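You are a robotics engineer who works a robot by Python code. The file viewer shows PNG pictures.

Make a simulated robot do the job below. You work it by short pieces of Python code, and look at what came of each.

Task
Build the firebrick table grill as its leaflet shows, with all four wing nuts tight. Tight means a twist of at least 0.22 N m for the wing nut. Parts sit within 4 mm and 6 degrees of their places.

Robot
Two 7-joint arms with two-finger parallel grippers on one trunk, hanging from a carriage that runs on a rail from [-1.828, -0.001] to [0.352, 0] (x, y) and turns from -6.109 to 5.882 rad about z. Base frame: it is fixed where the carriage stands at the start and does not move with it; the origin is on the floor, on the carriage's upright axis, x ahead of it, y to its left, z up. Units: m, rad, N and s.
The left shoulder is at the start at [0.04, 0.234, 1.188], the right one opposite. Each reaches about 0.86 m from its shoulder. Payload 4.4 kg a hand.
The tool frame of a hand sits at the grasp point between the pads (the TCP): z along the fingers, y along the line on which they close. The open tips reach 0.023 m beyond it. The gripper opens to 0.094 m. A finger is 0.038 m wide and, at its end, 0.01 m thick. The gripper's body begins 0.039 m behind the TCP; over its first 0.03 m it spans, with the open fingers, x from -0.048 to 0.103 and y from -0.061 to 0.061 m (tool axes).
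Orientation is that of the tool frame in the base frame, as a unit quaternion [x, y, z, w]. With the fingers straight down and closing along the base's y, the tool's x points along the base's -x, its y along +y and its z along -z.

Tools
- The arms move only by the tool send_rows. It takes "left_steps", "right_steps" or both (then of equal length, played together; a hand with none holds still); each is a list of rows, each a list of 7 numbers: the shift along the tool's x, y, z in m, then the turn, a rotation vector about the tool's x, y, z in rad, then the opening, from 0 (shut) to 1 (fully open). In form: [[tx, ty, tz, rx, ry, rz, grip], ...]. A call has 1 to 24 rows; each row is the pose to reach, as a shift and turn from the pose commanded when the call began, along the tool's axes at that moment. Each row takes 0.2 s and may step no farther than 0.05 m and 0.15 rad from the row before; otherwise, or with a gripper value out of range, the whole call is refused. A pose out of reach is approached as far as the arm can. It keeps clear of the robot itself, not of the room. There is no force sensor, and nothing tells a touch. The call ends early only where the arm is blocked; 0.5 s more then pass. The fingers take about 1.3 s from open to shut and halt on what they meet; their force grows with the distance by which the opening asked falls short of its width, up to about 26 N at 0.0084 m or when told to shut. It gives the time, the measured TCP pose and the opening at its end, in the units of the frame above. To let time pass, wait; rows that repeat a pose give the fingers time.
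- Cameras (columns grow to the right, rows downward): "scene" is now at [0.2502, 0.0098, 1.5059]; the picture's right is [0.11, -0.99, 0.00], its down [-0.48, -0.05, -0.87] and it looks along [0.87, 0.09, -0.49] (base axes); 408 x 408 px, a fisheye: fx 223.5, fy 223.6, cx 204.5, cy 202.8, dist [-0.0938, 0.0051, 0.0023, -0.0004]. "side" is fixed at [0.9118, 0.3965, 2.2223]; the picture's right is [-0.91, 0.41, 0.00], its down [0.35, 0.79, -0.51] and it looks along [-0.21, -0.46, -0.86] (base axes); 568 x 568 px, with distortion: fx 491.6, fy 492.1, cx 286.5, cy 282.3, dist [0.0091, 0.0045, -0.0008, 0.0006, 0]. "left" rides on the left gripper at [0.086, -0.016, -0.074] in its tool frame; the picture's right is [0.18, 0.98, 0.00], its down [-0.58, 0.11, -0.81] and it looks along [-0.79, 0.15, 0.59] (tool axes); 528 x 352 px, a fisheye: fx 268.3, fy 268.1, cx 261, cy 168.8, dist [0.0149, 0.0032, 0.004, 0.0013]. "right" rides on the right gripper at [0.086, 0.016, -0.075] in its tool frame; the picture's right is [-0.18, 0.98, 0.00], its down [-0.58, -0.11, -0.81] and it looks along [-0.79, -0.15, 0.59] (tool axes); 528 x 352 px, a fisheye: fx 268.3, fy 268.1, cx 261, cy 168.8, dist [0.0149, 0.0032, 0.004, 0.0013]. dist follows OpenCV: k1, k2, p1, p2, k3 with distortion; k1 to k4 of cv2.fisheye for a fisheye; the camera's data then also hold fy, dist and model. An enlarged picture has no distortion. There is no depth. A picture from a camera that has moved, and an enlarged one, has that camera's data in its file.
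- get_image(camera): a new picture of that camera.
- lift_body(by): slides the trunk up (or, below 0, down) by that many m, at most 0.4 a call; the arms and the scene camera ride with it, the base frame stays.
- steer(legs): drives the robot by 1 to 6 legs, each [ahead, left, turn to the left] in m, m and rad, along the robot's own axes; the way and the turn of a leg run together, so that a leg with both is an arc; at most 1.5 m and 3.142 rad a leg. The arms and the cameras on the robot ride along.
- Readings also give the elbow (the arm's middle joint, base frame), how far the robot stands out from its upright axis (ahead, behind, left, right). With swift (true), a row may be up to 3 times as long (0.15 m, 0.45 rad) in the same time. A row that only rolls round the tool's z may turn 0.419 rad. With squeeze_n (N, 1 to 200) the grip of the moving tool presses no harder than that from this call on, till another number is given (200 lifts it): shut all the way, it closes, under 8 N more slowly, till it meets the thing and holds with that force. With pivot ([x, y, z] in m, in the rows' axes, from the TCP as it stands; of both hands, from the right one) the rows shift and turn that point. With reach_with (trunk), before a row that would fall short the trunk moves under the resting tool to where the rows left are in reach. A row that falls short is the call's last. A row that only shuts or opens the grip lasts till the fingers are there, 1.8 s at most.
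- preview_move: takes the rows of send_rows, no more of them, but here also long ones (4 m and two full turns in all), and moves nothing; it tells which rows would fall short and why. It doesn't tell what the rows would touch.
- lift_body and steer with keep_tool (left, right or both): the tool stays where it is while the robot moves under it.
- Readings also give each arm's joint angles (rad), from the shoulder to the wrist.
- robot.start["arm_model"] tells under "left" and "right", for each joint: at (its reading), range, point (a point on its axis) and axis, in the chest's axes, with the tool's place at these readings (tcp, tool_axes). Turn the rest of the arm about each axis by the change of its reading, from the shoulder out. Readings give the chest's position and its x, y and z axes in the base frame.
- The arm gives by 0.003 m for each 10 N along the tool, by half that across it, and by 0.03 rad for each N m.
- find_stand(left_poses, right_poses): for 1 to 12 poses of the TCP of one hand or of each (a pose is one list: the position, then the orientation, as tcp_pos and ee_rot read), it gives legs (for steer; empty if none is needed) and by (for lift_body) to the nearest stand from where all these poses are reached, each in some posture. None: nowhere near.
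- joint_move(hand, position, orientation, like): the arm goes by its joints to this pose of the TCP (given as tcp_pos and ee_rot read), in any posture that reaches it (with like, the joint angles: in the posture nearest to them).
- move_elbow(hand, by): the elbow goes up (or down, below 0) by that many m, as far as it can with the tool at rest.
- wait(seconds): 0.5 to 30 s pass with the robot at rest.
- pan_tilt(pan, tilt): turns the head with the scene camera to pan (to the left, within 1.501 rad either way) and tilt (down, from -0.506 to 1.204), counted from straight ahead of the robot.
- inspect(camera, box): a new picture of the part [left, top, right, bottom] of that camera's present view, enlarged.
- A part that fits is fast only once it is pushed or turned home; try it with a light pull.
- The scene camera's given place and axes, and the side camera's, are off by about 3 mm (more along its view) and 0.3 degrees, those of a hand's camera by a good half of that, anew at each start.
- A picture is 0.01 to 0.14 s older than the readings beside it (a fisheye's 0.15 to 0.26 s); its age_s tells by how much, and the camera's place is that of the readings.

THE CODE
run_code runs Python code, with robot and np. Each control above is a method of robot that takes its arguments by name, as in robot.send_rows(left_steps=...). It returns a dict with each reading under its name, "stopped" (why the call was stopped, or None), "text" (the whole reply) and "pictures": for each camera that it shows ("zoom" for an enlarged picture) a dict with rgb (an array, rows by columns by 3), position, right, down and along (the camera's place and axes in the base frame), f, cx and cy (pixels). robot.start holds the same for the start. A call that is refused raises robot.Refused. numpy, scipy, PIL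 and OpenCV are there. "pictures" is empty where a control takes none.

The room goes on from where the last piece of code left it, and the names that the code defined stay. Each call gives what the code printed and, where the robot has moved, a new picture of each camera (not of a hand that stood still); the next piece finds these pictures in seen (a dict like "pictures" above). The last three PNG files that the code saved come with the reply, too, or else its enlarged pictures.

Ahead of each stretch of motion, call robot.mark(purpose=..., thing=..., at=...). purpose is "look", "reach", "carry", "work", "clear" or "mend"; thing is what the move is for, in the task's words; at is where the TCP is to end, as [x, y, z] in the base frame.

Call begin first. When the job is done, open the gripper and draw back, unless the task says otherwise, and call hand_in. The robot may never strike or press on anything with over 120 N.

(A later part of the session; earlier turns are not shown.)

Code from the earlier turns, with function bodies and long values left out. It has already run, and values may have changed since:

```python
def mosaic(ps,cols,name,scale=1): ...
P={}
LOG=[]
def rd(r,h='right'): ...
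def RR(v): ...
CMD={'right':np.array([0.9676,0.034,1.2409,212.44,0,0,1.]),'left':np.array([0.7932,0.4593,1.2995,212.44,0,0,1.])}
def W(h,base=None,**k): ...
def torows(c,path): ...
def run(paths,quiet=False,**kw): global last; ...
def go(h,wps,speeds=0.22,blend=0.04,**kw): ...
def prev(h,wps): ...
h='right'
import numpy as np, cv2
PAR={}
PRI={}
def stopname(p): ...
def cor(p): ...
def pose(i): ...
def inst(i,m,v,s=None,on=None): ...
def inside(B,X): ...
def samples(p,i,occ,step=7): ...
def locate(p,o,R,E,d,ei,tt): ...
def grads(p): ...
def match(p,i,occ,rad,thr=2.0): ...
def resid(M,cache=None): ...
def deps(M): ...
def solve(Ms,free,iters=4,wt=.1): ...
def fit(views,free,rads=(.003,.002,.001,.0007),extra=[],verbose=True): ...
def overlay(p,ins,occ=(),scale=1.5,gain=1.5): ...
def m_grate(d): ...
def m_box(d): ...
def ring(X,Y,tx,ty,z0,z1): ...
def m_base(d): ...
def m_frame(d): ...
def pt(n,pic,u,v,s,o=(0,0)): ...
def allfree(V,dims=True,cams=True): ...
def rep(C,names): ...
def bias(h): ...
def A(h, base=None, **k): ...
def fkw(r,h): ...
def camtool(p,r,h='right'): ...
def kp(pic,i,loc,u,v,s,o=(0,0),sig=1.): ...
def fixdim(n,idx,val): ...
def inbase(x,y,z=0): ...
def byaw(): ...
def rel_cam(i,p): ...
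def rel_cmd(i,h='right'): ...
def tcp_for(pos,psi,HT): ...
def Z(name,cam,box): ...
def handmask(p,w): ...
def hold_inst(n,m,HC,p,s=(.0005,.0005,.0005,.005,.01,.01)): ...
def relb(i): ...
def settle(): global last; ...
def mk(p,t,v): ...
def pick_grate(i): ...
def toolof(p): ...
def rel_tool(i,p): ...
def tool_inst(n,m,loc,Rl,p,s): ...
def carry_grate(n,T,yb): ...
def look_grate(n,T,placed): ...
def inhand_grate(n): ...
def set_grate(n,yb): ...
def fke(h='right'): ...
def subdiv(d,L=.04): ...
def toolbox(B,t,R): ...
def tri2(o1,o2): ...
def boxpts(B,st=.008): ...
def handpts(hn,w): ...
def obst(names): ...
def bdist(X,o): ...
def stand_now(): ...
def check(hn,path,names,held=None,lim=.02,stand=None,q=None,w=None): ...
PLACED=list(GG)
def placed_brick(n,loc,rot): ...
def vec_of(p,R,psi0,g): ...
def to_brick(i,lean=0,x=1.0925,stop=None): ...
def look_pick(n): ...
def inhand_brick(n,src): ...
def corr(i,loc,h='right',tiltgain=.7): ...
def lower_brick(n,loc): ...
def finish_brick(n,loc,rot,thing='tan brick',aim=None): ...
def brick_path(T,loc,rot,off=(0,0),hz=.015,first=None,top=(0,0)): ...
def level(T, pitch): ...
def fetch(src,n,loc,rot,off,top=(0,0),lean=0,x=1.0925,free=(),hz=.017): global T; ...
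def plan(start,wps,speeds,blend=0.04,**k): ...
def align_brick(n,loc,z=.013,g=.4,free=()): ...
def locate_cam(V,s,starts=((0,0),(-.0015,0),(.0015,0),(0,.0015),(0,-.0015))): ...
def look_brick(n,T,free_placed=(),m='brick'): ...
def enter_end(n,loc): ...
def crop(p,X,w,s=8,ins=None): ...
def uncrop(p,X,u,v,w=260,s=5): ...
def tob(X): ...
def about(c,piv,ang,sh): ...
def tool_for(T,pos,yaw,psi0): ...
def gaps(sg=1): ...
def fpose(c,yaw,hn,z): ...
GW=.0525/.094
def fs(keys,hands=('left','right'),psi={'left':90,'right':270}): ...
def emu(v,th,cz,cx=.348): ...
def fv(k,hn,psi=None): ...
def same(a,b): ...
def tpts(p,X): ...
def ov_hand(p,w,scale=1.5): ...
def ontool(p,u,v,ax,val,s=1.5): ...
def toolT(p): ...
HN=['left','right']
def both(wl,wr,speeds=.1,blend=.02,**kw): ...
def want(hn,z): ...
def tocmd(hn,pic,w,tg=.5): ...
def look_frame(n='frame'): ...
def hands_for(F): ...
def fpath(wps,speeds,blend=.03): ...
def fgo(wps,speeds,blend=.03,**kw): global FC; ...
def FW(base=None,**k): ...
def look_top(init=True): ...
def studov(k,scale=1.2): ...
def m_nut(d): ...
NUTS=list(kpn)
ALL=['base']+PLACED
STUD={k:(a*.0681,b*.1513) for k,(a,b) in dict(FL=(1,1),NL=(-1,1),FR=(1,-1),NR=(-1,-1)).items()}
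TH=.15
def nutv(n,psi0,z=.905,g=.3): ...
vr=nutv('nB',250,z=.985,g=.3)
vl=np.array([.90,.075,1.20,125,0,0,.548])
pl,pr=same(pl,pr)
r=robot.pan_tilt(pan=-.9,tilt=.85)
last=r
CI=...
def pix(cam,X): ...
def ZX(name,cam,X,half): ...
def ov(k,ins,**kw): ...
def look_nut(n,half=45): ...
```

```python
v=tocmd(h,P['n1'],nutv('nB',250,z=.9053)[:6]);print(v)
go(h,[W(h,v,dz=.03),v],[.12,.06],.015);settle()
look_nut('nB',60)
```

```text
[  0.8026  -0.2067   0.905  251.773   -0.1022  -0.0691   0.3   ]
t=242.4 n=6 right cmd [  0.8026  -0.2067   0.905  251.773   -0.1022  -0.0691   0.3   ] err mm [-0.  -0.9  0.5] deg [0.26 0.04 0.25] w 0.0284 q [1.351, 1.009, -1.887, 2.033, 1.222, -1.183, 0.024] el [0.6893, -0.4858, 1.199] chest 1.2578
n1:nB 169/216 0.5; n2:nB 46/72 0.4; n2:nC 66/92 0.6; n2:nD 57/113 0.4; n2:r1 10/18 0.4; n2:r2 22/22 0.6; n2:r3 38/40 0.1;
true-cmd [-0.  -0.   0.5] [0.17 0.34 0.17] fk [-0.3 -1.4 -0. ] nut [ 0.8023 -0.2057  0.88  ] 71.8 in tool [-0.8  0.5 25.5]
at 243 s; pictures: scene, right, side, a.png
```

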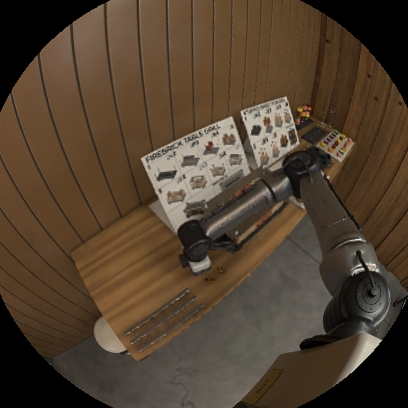

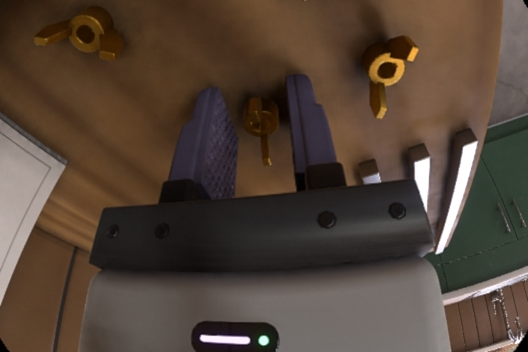

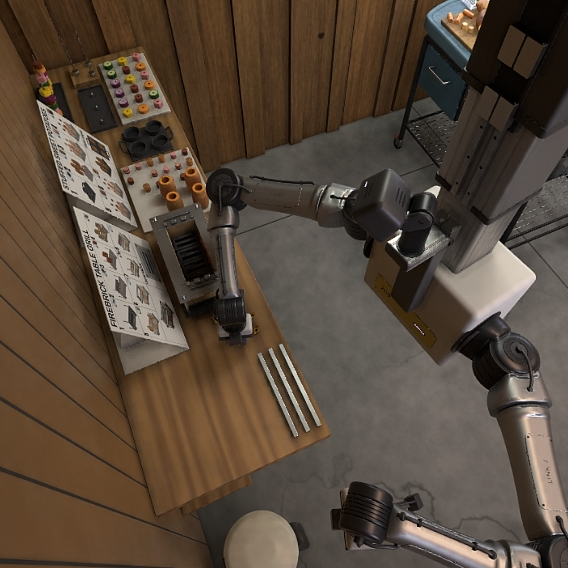

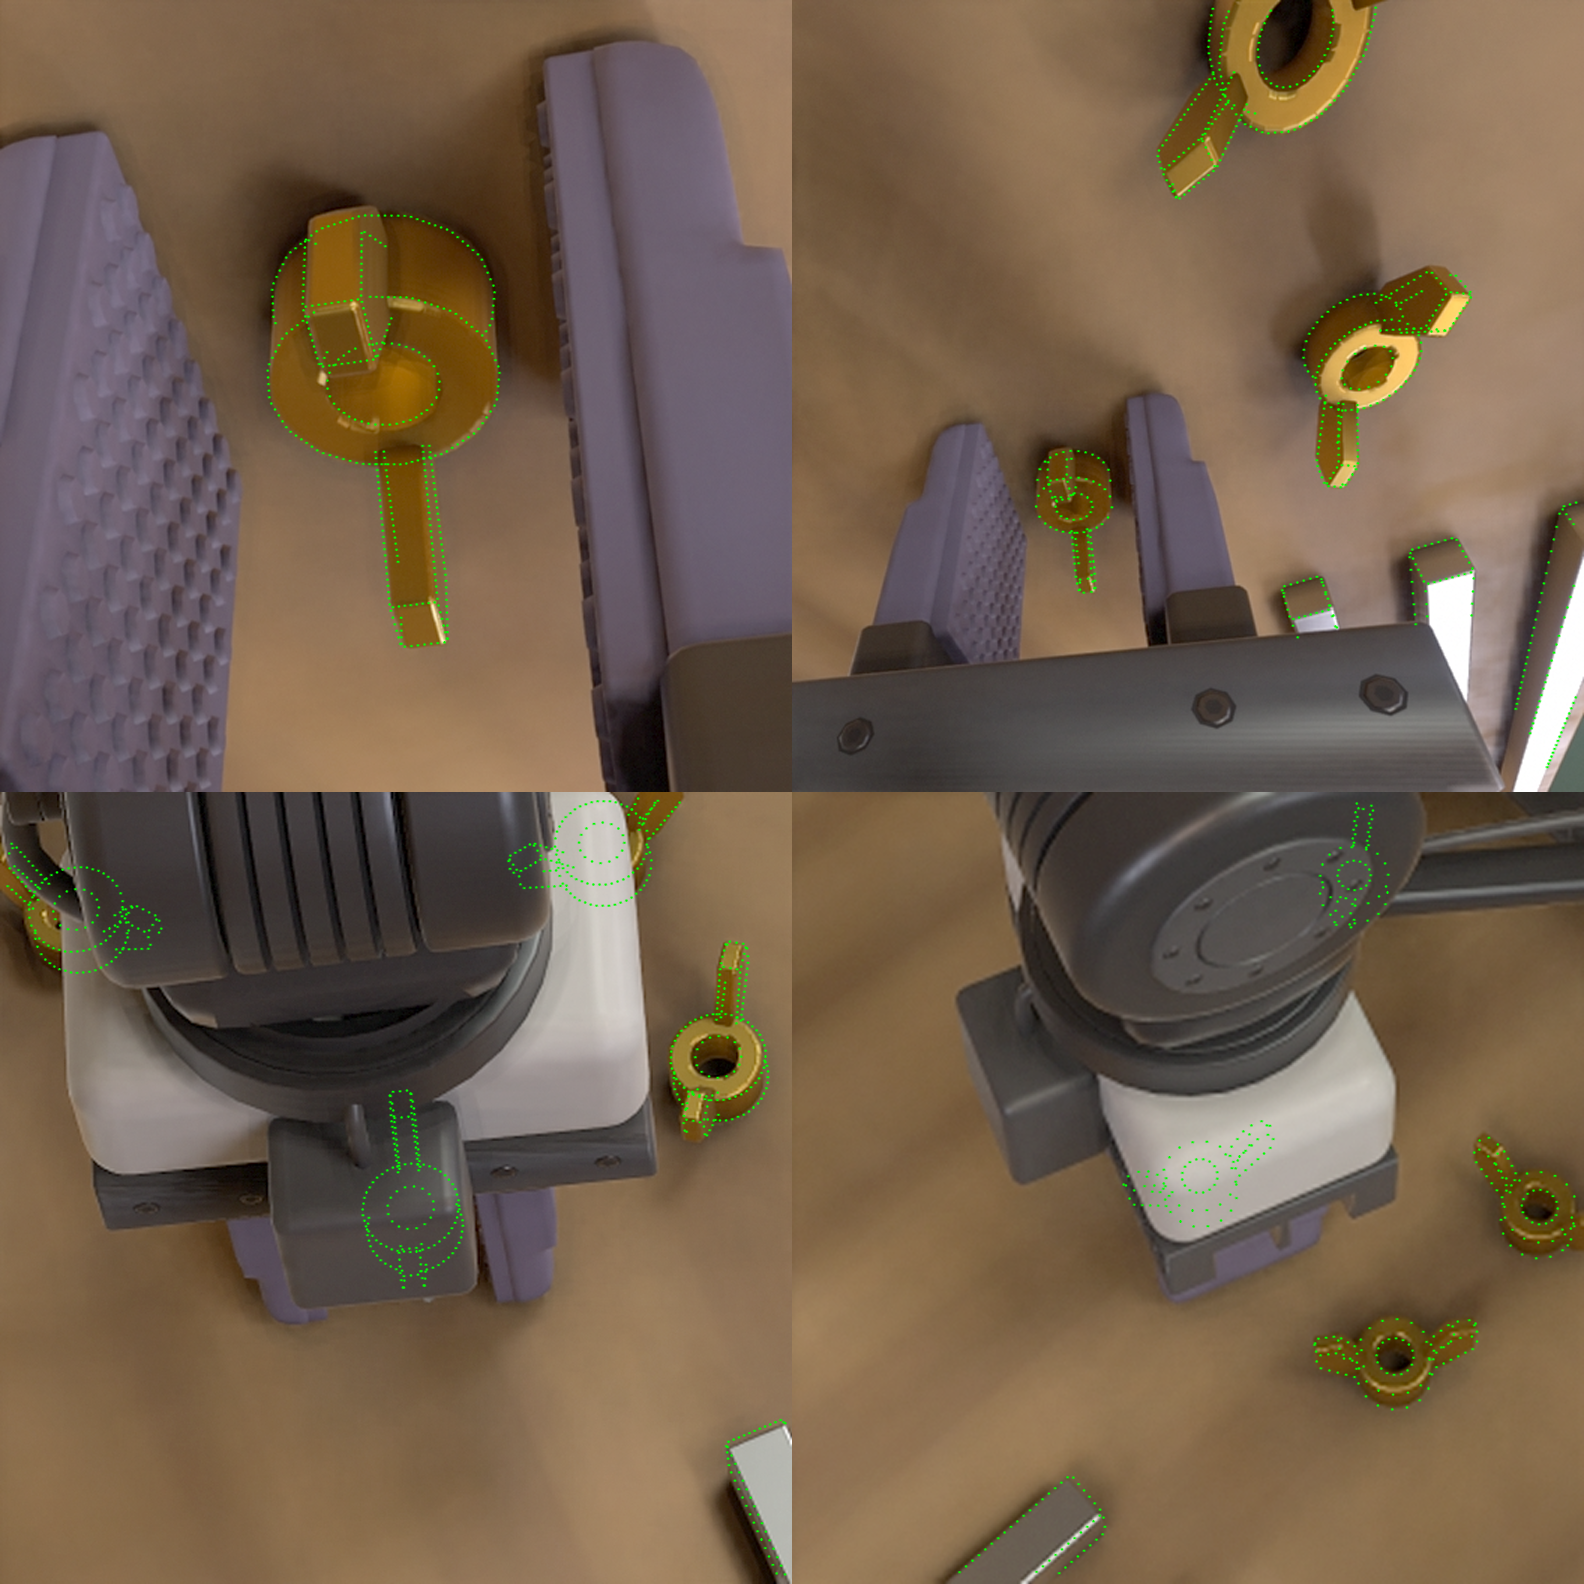

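```python
ex=RR(CMD[h])[:,0]
v=W(h,p=CMD[h][:3]-.0011*ex,g=.22)
run({h:np.array([v,W(h,v,g=0)])})
X=inbase(*STUD['FL'],.1066)
vt=np.r_[X[:2],X[2]+.0255+.008,385,CMD[h][4],CMD[h][5],0]
wps=[W(h,z=1.0,x=.815,y=-.20),W(h,z=1.075,x=.85,y=-.245,psi=300),W(h,vt,z=1.07,psi=378),vt]
path=plan(CMD[h],wps,[.15,.2,.2,.06],[.04,.04,.015]);print(len(path))
check(h,path,ALL+['nA','nC','nD'],lim=.03,w=.017)
idx=np.unique(np.linspace(0,len(path)-1,24).round().astype(int));prev(h,path[idx])
```

```text
t=243.5 n=2 right cmd [  0.8029  -0.2057   0.905  251.773   -0.1022  -0.0691   0.    ] err mm [-1.8 -0.2  0.2] deg [ 0.17 -0.02  0.25] w 0.0162 q [1.349, 1.004, -1.885, 2.035, 1.22, -1.187, 0.03] el [0.6929, -0.4824, 1.1978] chest 1.2578
22
ikerr 0.000 q [ 1.61  1.2  -1.77  1.76  1.56 -1.41 -2.85] n 22 ['cam-base 28@0', 'cam-FR 19@0', 'fing-table 10@0', 'fing-base 11@21', 'fing-FR 26@21']
every row is in reach
at 244 s; pictures: scene, right, side
```

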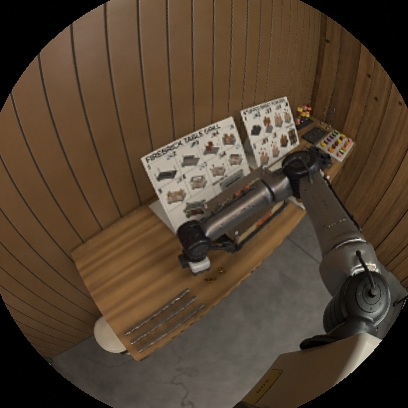

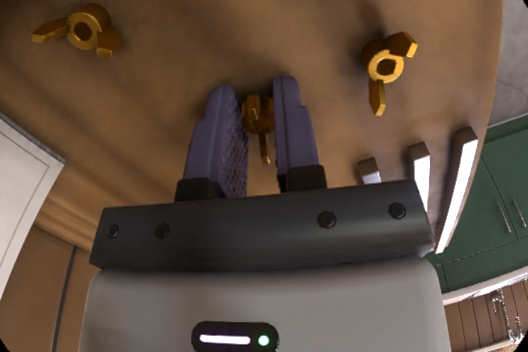

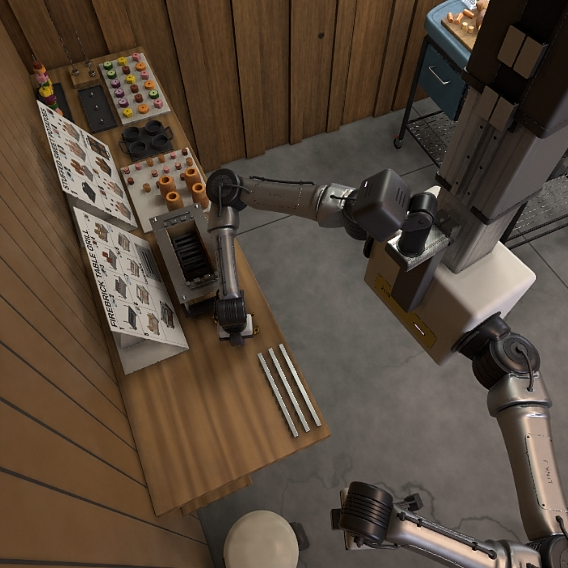

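```python
mk('carry','wing nut',W(h,vt,dz=-.012))
run({h:path});settle();print(fke())
def look_stud(n,k,loc=(0,0,.0255),free_tilt=True,show_=True,nutyaw=None):
    X=inbase(*STUD[k],.1066)
    Z('s1','right',[205,70,315,180]);Z('s2','right',[100,0,430,220]);Z('s3','right',[0,0,220,200]);Z('s4','right',[310,0,528,200])
    ZX('s5','side',X,20);ZX('s6','scene',X,20);Z('s7','side',[138,195,262,319]);ZX('s8','scene',X,50)
    s=stopname(P['s1']);cor(P['s1']);PRI[s]=(np.zeros(6),np.array([.0015]*3+[.002]*3))
    se=stopname(P['s6']);cor(P['s6'])
    locate_cam([(P[j],ALL,[]) for j in ['s2','s3','s4']],s)
    fit([(P['s8'],ALL,[])],[se],rads=(.002,.001),verbose=False)
    t,R=toolT(P['s1']);m=vec_of(t,R,CMD[h][3],0)
    inst(n,'nut',[*(t+R@np.array(loc)),np.radians(m[3]) if nutyaw is None else nutyaw,0,0],[.0015,.0015,.0015,.1,.02,.02])
    fit([(P['s1'],[n],[])],['p_'+n],rads=(.002,.0012,.0008,.0005))
    a,b=relb(n);print('true-cmd',np.round((m-CMD[h])[:3]*1e3,1),'tilt',np.round(m[4:6],2),'fk',fke(),'nut in tool',np.round(R.T@(pose(n)[0]-t)*1e3,1),'stud in tool',np.round(R.T@(X-t)*1e3,1))
    print('nut-stud',np.round((pose(n)[0]-X)*1e3,1),'tilt',np.round(np.degrees(PAR['p_'+n][4:6]),1),'yaw-hand',np.round((np.degrees(PAR['p_'+n][3])-m[3]+90)%180-90,1))
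    if show_: mosaic([ov(j,[n]+ALL) for j in ['s1','s2','s5','s6']],2,'a.png')
look_stud('nB','FL')
```

```text
t=248.3 n=22 right cmd [  0.9055  -0.3396   1.0449 385.      -0.1022  -0.0691   0.    ] err mm [ 0.2 -0.7 -1.3] deg [-0.01  0.04 -0.04] w 0.0161 q [1.66, 1.19, -1.822, 1.751, 1.573, -1.4, -2.854] el [0.6474, -0.5282, 1.2663] chest 1.254
[ 0.8 -1.1 -1.3]
s1:nB 156/212 0.5;
true-cmd [ 1.9 -0.8 -2.3] tilt [-0.4   0.22] fk [ 0.8 -1.1 -1.3] nut in tool [ 0.4 -0.2 25.7] stud in tool [-1.2 -1.7 31.2]
nut-stud [ 2.1 -0.6  5.6] tilt [ 0.4 -0.3] yaw-hand -0.1
at 249 s; pictures: scene, right, side, a.png
```

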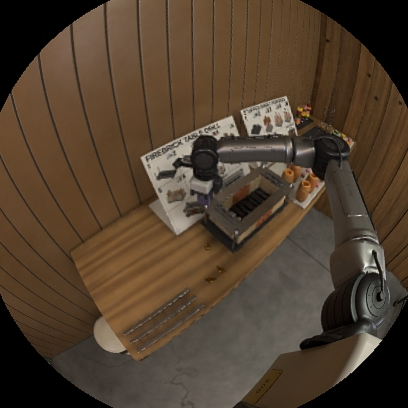

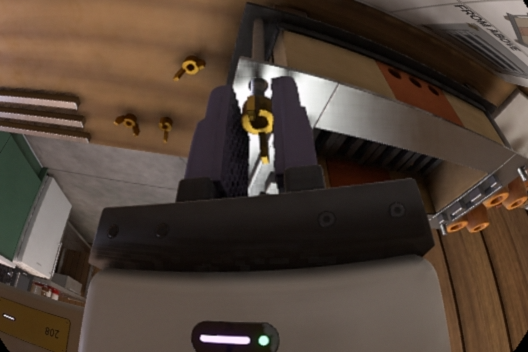

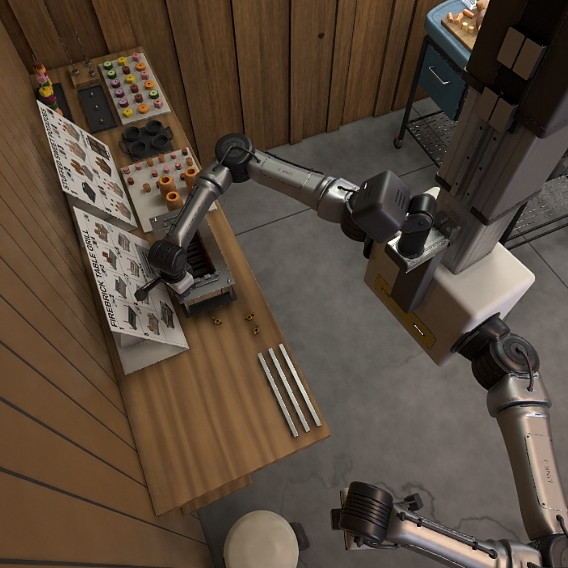

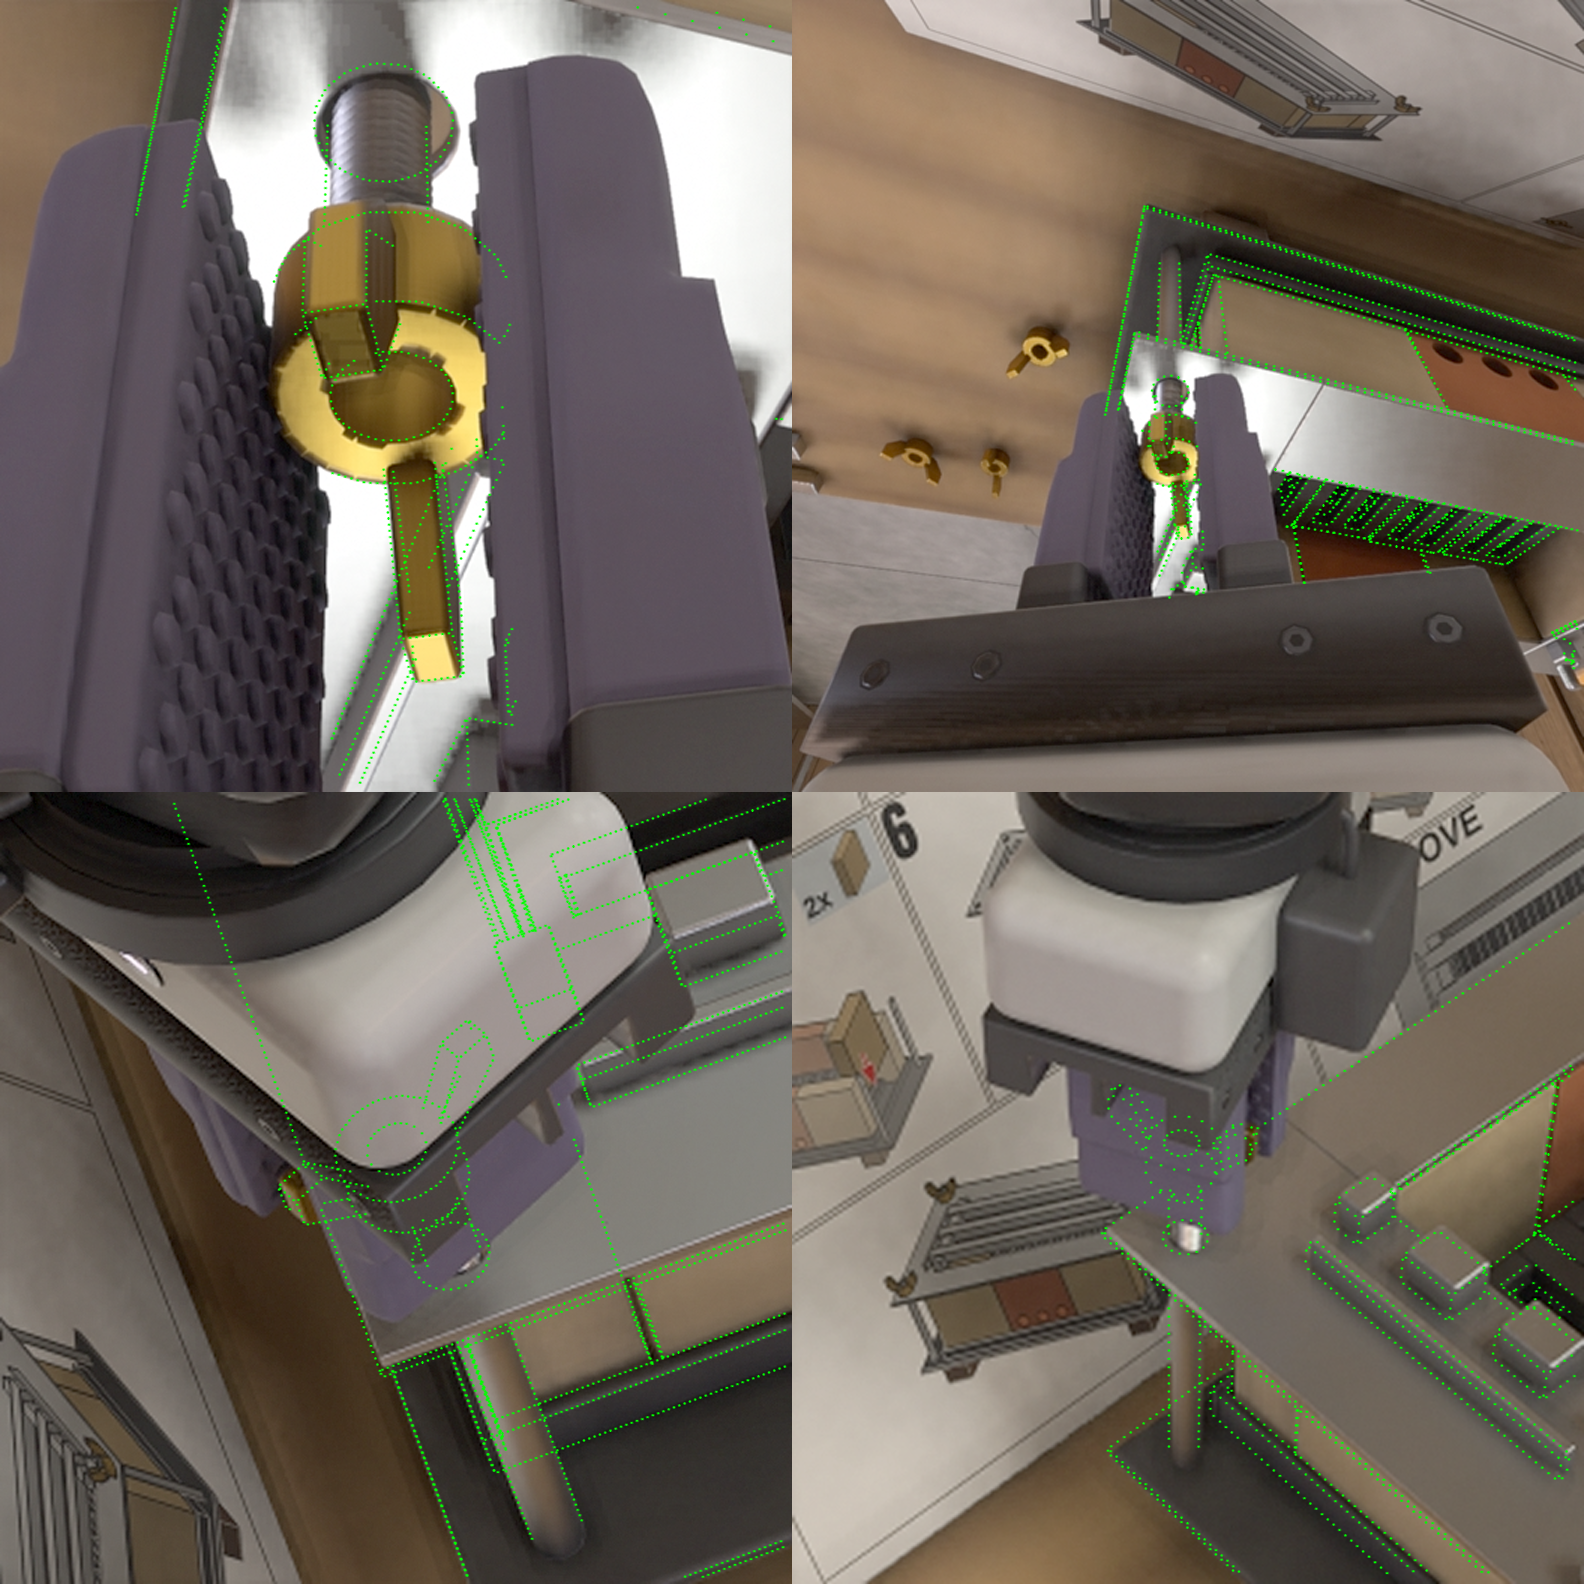

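```python
s=stopname(P['s1']);se=stopname(P['s6'])
ZX('s9','side',inbase(0,.13,.087),30);ZX('s10','side',inbase(0,-.13,.087),30)
V=[(P[j],ALL,['nB']) for j in ['s1','s2','s3','s4','s8','s9','s10']]
PRI['p_FR'][1][2]=.001
Ms,C=fit(V,[s,se,'p_FR'],rads=(.0012,.001,.0006),verbose=False)
print(relb('FR'));rep(C,[s,se])
t,R=toolT(P['s1']);X=inbase(*STUD['FL'],.1066)
fit([(P['s1'],['nB'],[])],['p_nB'],rads=(.001,.0008,.0005))
print('nut-stud',np.round((pose('nB')[0]-X)*1e3,1),np.round(R.T@(pose('nB')[0]-t)*1e3,1),np.round((t-CMD[h][:3])*1e3,1))
mosaic([ov(j,['nB']+ALL) for j in ['s1','s4','s9','s10']],2,'a.png')
```

```text
(array([ 0.0006, -0.0007,  0.0875]), array([ 0.0095, -0.0567,  0.3272]))
st_right_0.9923_-0.3183_1.1183 [ 0.1 -1.4  0.5 -2.2  2.  -0.2] +- [0.3 0.3 0.3 1.3 1.1 0.9]
st_scene_0.5621_-0.0257_1.5432 [ 0.1  0.1  0.  -0.4  0.7  0.5] +- [0.5 0.5 0.5 0.7 0.7 1.2]
s1:nB 157/212 0.5;
nut-stud [ 1.9 -0.4  6. ] [ 0.4 -0.2 25.8] [ 1.7 -0.5 -1.7]
at 249 s; pictures: a.png
```

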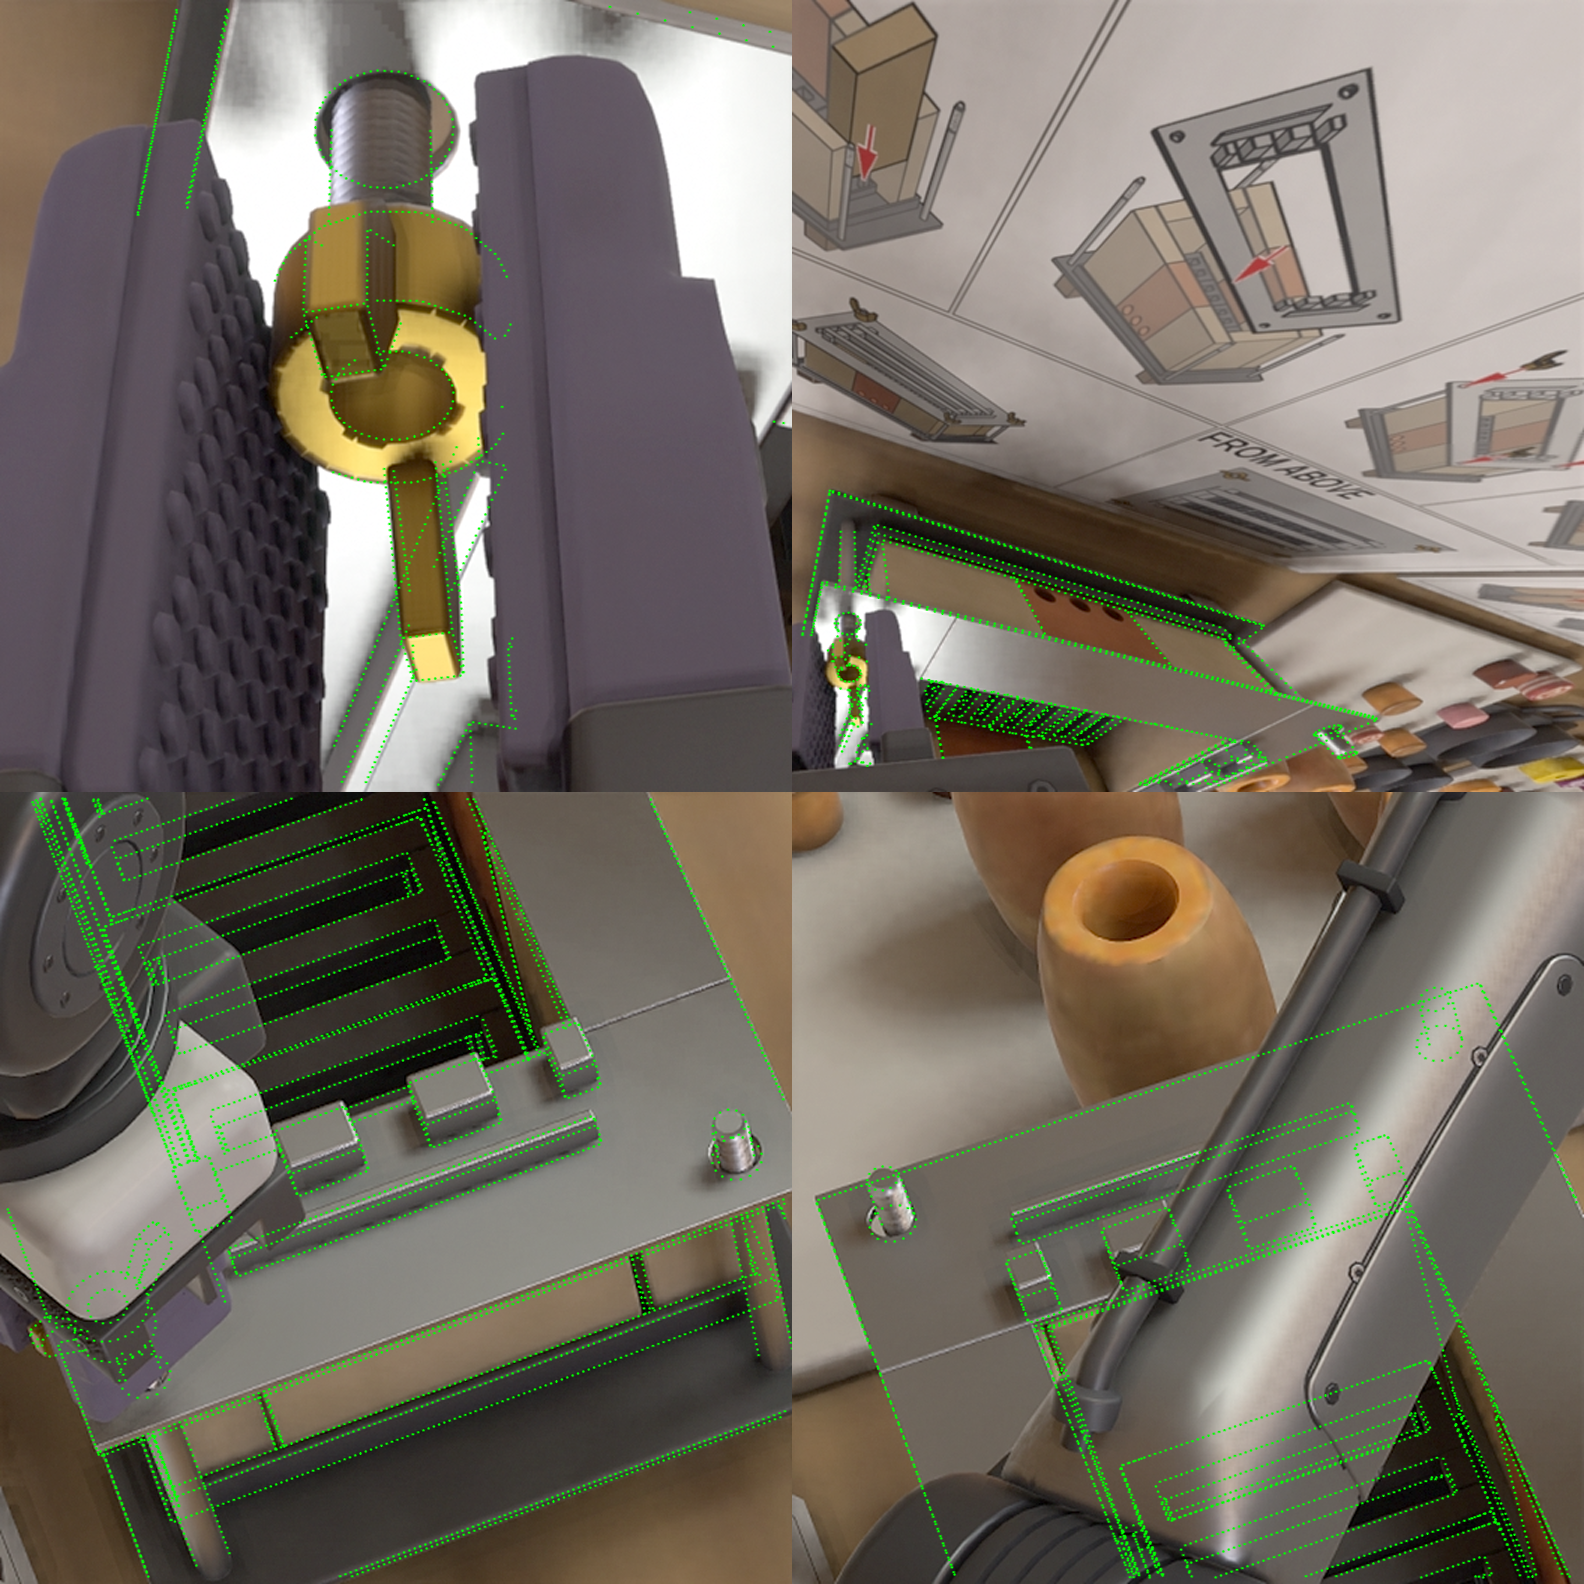

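```python
go(h,[W(h,dx=-.0019,dy=.0004,dz=-.004,tx=.05)],.02);settle()
look_stud('nB','FL',loc=(.0004,-.0002,.0257))
```

```text
t=249.5 n=2 right cmd [  0.9036  -0.3392   1.0409 385.       0.05    -0.0691   0.    ] err mm [-0.4 -1.1 -0.8] deg [-0.16  0.04 -0.18] w 0.0161 q [1.653, 1.197, -1.824, 1.763, 1.567, -1.395, -2.847] el [0.6459, -0.5325, 1.2614] chest 1.254
s1:nB 152/211 0.5;
true-cmd [-0.1 -1.4 -0.6] tilt [-0.23 -0.01] fk [-0.4 -1.3 -0.4] nut in tool [ 0.5 -0.2 25.6] stud in tool [ 2.2 -0.2 28.9]
nut-stud [-1.6 -0.7  3.3] tilt [ 0.5 -0.4] yaw-hand -0.1
at 250 s; pictures: scene, right, side, a.png
```

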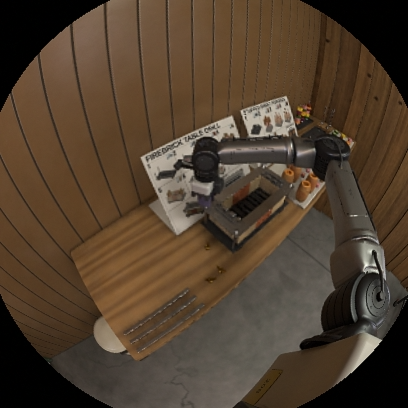

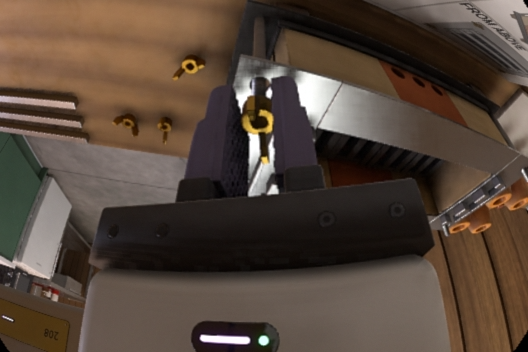

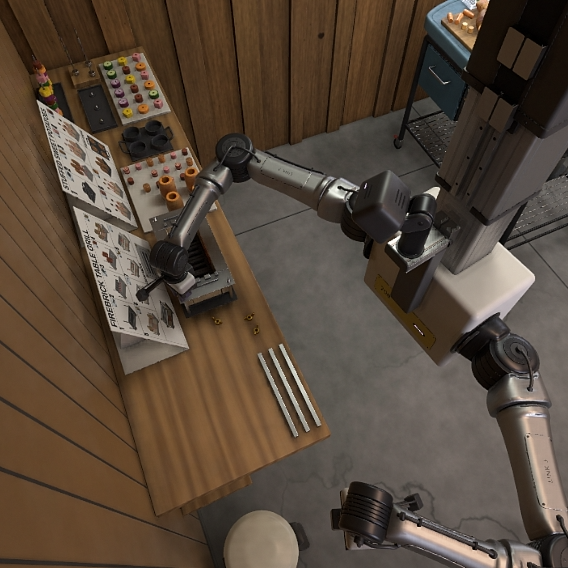

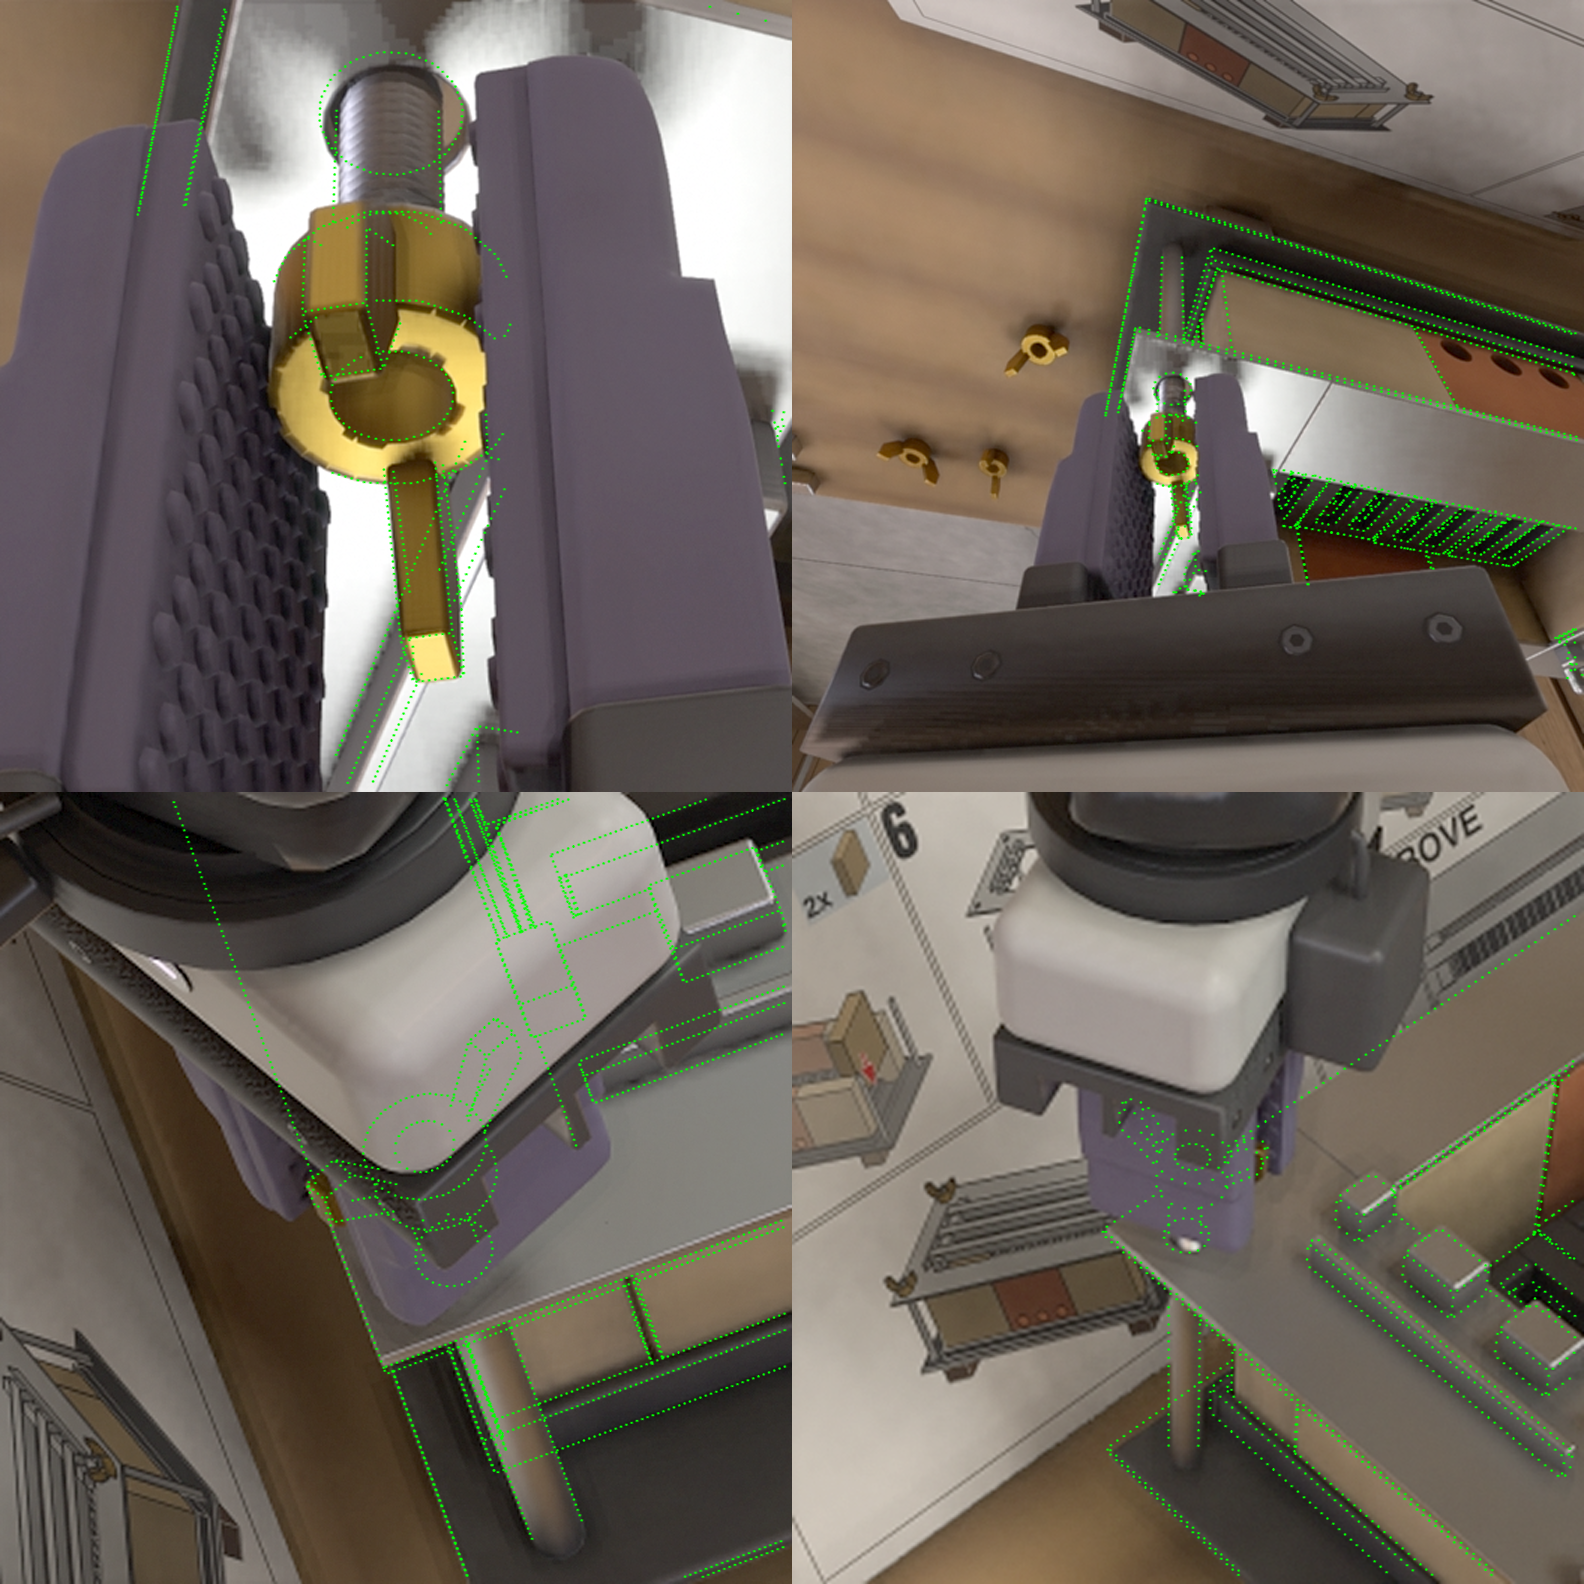

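```python
def locate2(V,s,starts=None,sig=.7):
    best=[]
    for a,b,c in starts or [(a,b,c) for a in(-.0015,0,.0015) for b in (-.0008,) for c in(-.0012,.0012)]:
        PAR[s][:]=0;PAR[s][:3]=a,b,c
        Ms,C=fit(V,[s],rads=(.0013,.0008,.0005),verbose=False);sc=sum(np.exp(-.5*(resid(m)/sig)**2).sum() for m in Ms)
        best.append((sc,PAR[s].copy()))
    best.sort(key=lambda x:-x[0]);PAR[s][:]=best[0][1];return best
import time;t0=time.time()
s=stopname(P['s1'])
Z('s0','right',[235,72,285,110])
B_=locate2([(P[j],['base','FR']+['B5','B6','B8'],['nB']+PLACED) for j in ['s0','s1','s2','s3','s4']],s)
for sc,p_ in B_: print(round(sc),np.round(p_*1e3,1))
print(time.time()-t0)
t,R=toolT(P['s1']);X=inbase(*STUD['FL'],.1066)
inst('nB','nut',[*(t+R@np.array((.0004,-.0002,.0257))),np.radians(385),0,0],[.0015,.0015,.0015,.1,.02,.02])
fit([(P['s1'],['nB'],[])],['p_nB'],rads=(.001,.0008,.0005))
print('nut-stud',np.round((pose('nB')[0]-X)*1e3,1),np.round(R.T@(pose('nB')[0]-t)*1e3,1),np.round((t-CMD[h][:3])*1e3,1))
mosaic([ov(j,['nB']+ALL) for j in ['s1','s2','s0','s3']],2,'a.png')
```

```text
730 [ 0.8 -2.2  0.2 -2.4  1.   0.9]
655 [ 0.8 -0.7  0.   1.4  1.3 -0.4]
644 [ 0.8 -1.4 -1.2 -2.1 -1.7 -1.5]
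558 [ 0.7 -0.2  0.3  3.1 -1.5 -3.5]
430 [-1.6 -0.6 -1.   1.5  1.9 -0.7]
290 [-1.2 -1.8  2.  -1.2  1.1  1.3]
33.878867387771606
s1:nB 152/212 0.5;
nut-stud [-1.1 -0.2  2.8] [ 0.5 -0.2 25.6] [ 0.4 -0.9 -1.1]
at 250 s; pictures: a.png
```

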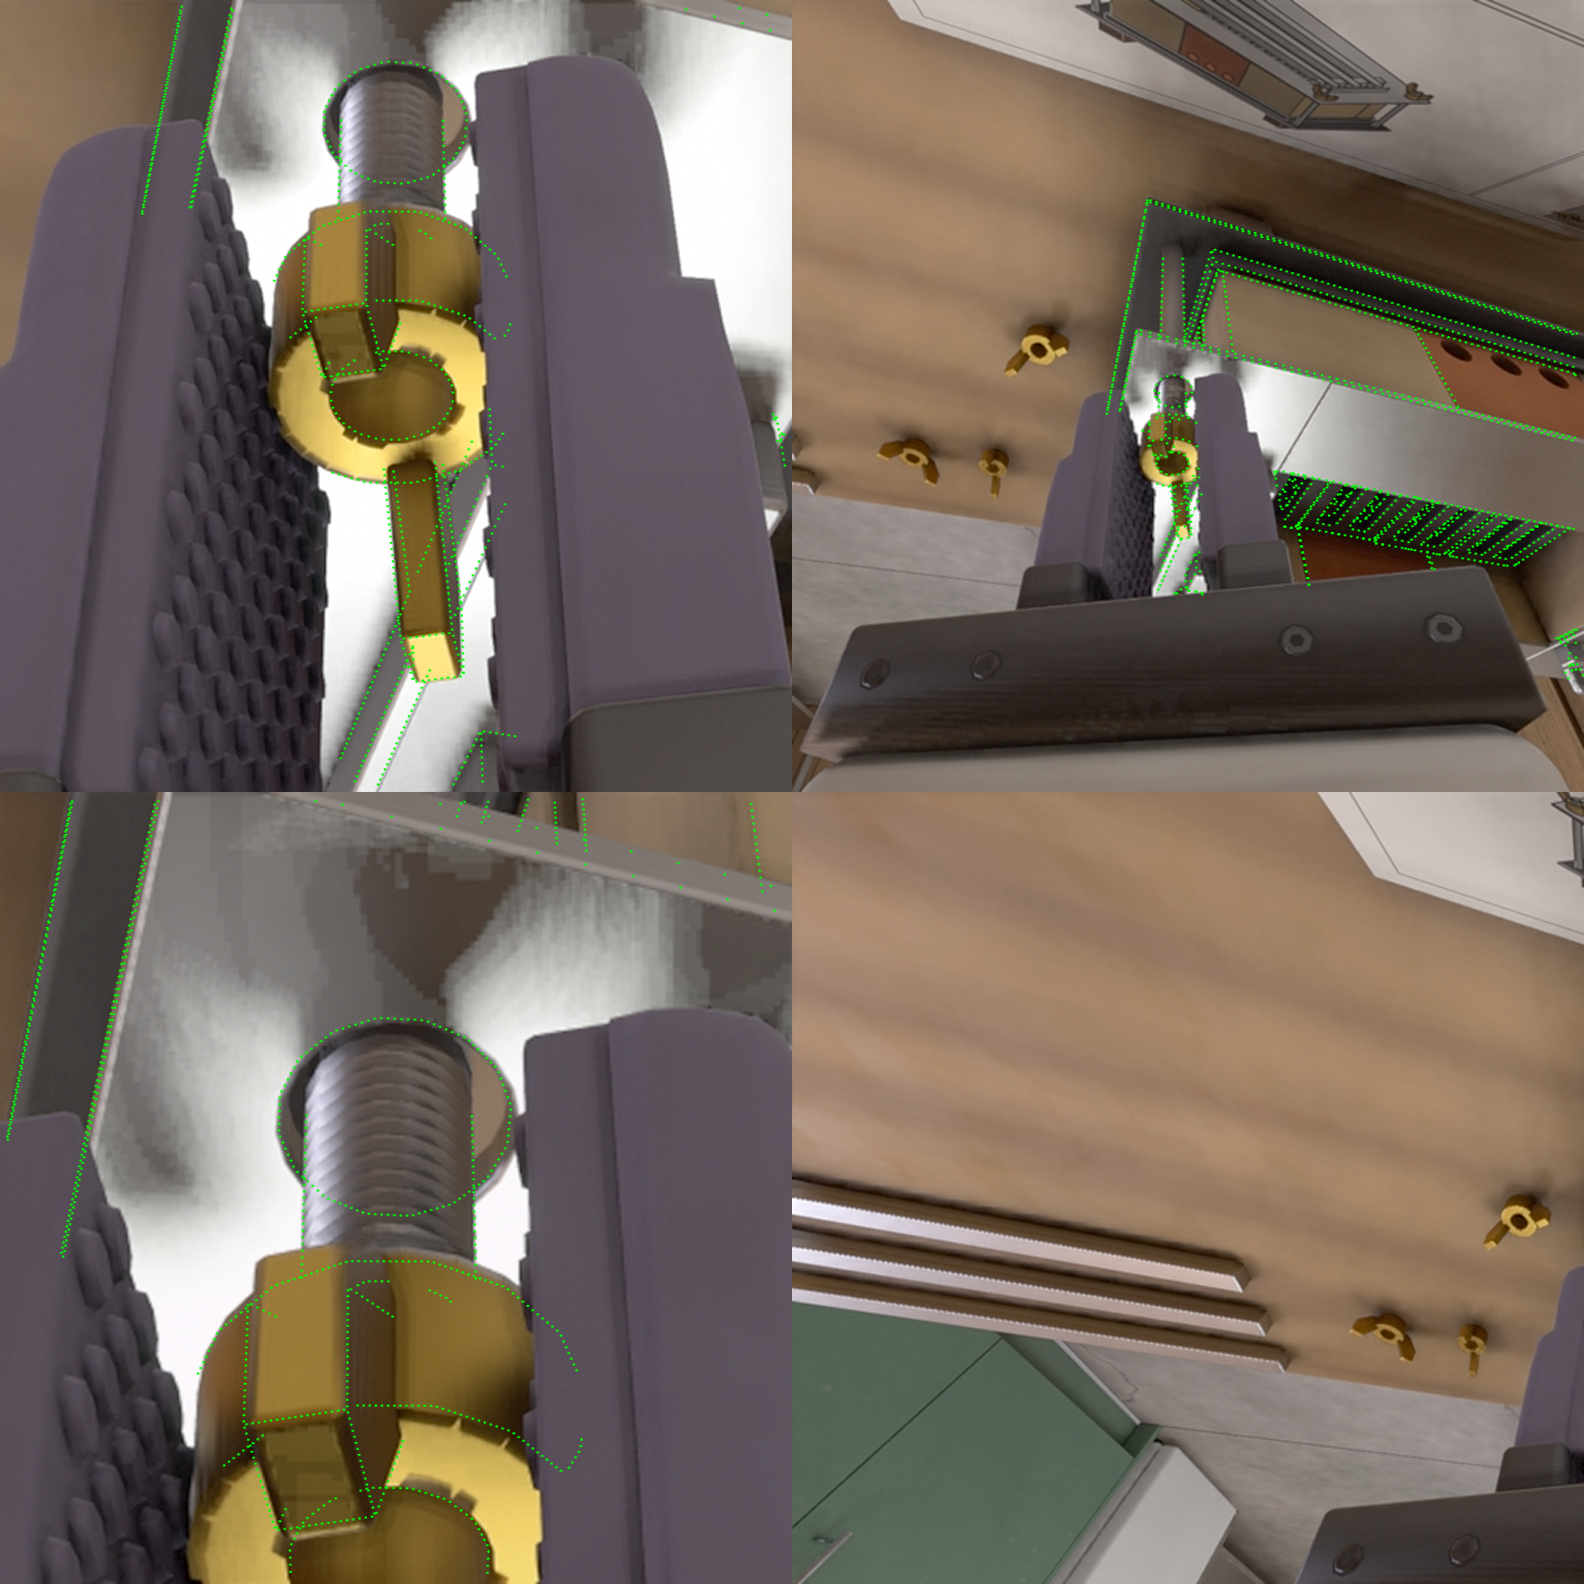

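```python
def look_stud(n,k,loc=(.0004,-.0002,.0257),show_=True,nutyaw=None,held=True,starts=None):
    X=inbase(*STUD[k],.1066)
    Z('s0','right',[230,72,290,117]);Z('s1','right',[205,70,315,180]);Z('s2','right',[100,0,430,220]);Z('s3','right',[0,0,220,200]);Z('s4','right',[310,0,528,200])
    ZX('s5','side',X,20);ZX('s6','scene',X,20)
    s=stopname(P['s1']);cor(P['s1']);PRI[s]=(np.zeros(6),np.array([.0015]*3+[.002]*3));PAR[s][:]=0
    t,R=toolT(P['s1']);m=vec_of(t,R,CMD[h][3],0)
    if held: inst(n,'nut',[*(t+R@np.array(loc)),np.radians(m[3]) if nutyaw is None else nutyaw,0,0],[.0015,.0015,.0015,.1,.02,.02])
    B_=locate2([(P[j],['base','FR'],[n]+PLACED[4:12]) for j in ['s0','s1','s2','s3','s4']],s,starts or [(a,b,0) for a in(-.001,.001) for b in (-.002,-.0005,.001)])
    print([(round(sc),np.round(p_[:3]*1e3,1).tolist()) for sc,p_ in B_[:3]])
    t,R=toolT(P['s1']);m=vec_of(t,R,CMD[h][3],0)
    if held: inst(n,'nut',[*(t+R@np.array(loc)),np.radians(m[3]) if nutyaw is None else nutyaw,0,0],[.0015,.0015,.0015,.1,.04,.04])
    fit([(P['s1'],[n],[])],['p_'+n],rads=(.002,.0012,.0008,.0005))
    print('true-cmd',np.round((m-CMD[h])[:3]*1e3,1),'tilt',np.round(m[4:6],2),'fk',fke(),'nut in tool',np.round(R.T@(pose(n)[0]-t)*1e3,1),'stud in tool',np.round(R.T@(X-t)*1e3,1))
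    print('nut-stud',np.round((pose(n)[0]-X)*1e3,1),'tilt',np.round(np.degrees(PAR['p_'+n][4:6]),1),'yaw-hand',np.round((np.degrees(PAR['p_'+n][3])-m[3]+90)%180-90,1))
    if show_: mosaic([ov(j,[n]+ALL) for j in ['s1','s2','s5','s6']],2,'a.png')
go(h,[W(h,dx=.0008,dy=.0002,dz=-.0015),W(h,dx=.0008,dy=.0002,dz=-.006)],.012,.001);settle()
look_stud('nB','FL')
```

```text
t=250.9 n=3 right cmd [  0.9044  -0.339    1.0349 385.       0.05    -0.0691   0.    ] err mm [-0.9  0.6  1.6] deg [-0.16  0.04 -0.18] w 0.0161 q [1.644, 1.192, -1.826, 1.758, 1.562, -1.384, -2.845] el [0.6463, -0.5298, 1.2587] chest 1.254
[(694, [1.1, -2.3, 0.4]), (557, [0.8, -0.4, -0.1]), (534, [-0.9, -2.6, 1.2])]
s1:nB 143/211 0.4;
true-cmd [ 0.3 -0.1 -0.6] tilt [-0.3   0.11] fk [-0.3 -0.6  0. ] nut in tool [ 0.6 -0.1 25.6] stud in tool [ 0.6  0.7 22.9]
nut-stud [-0.4  0.7 -2.7] tilt [ 0.5 -0.6] yaw-hand -0.1
at 251 s; pictures: scene, right, side, a.png
```

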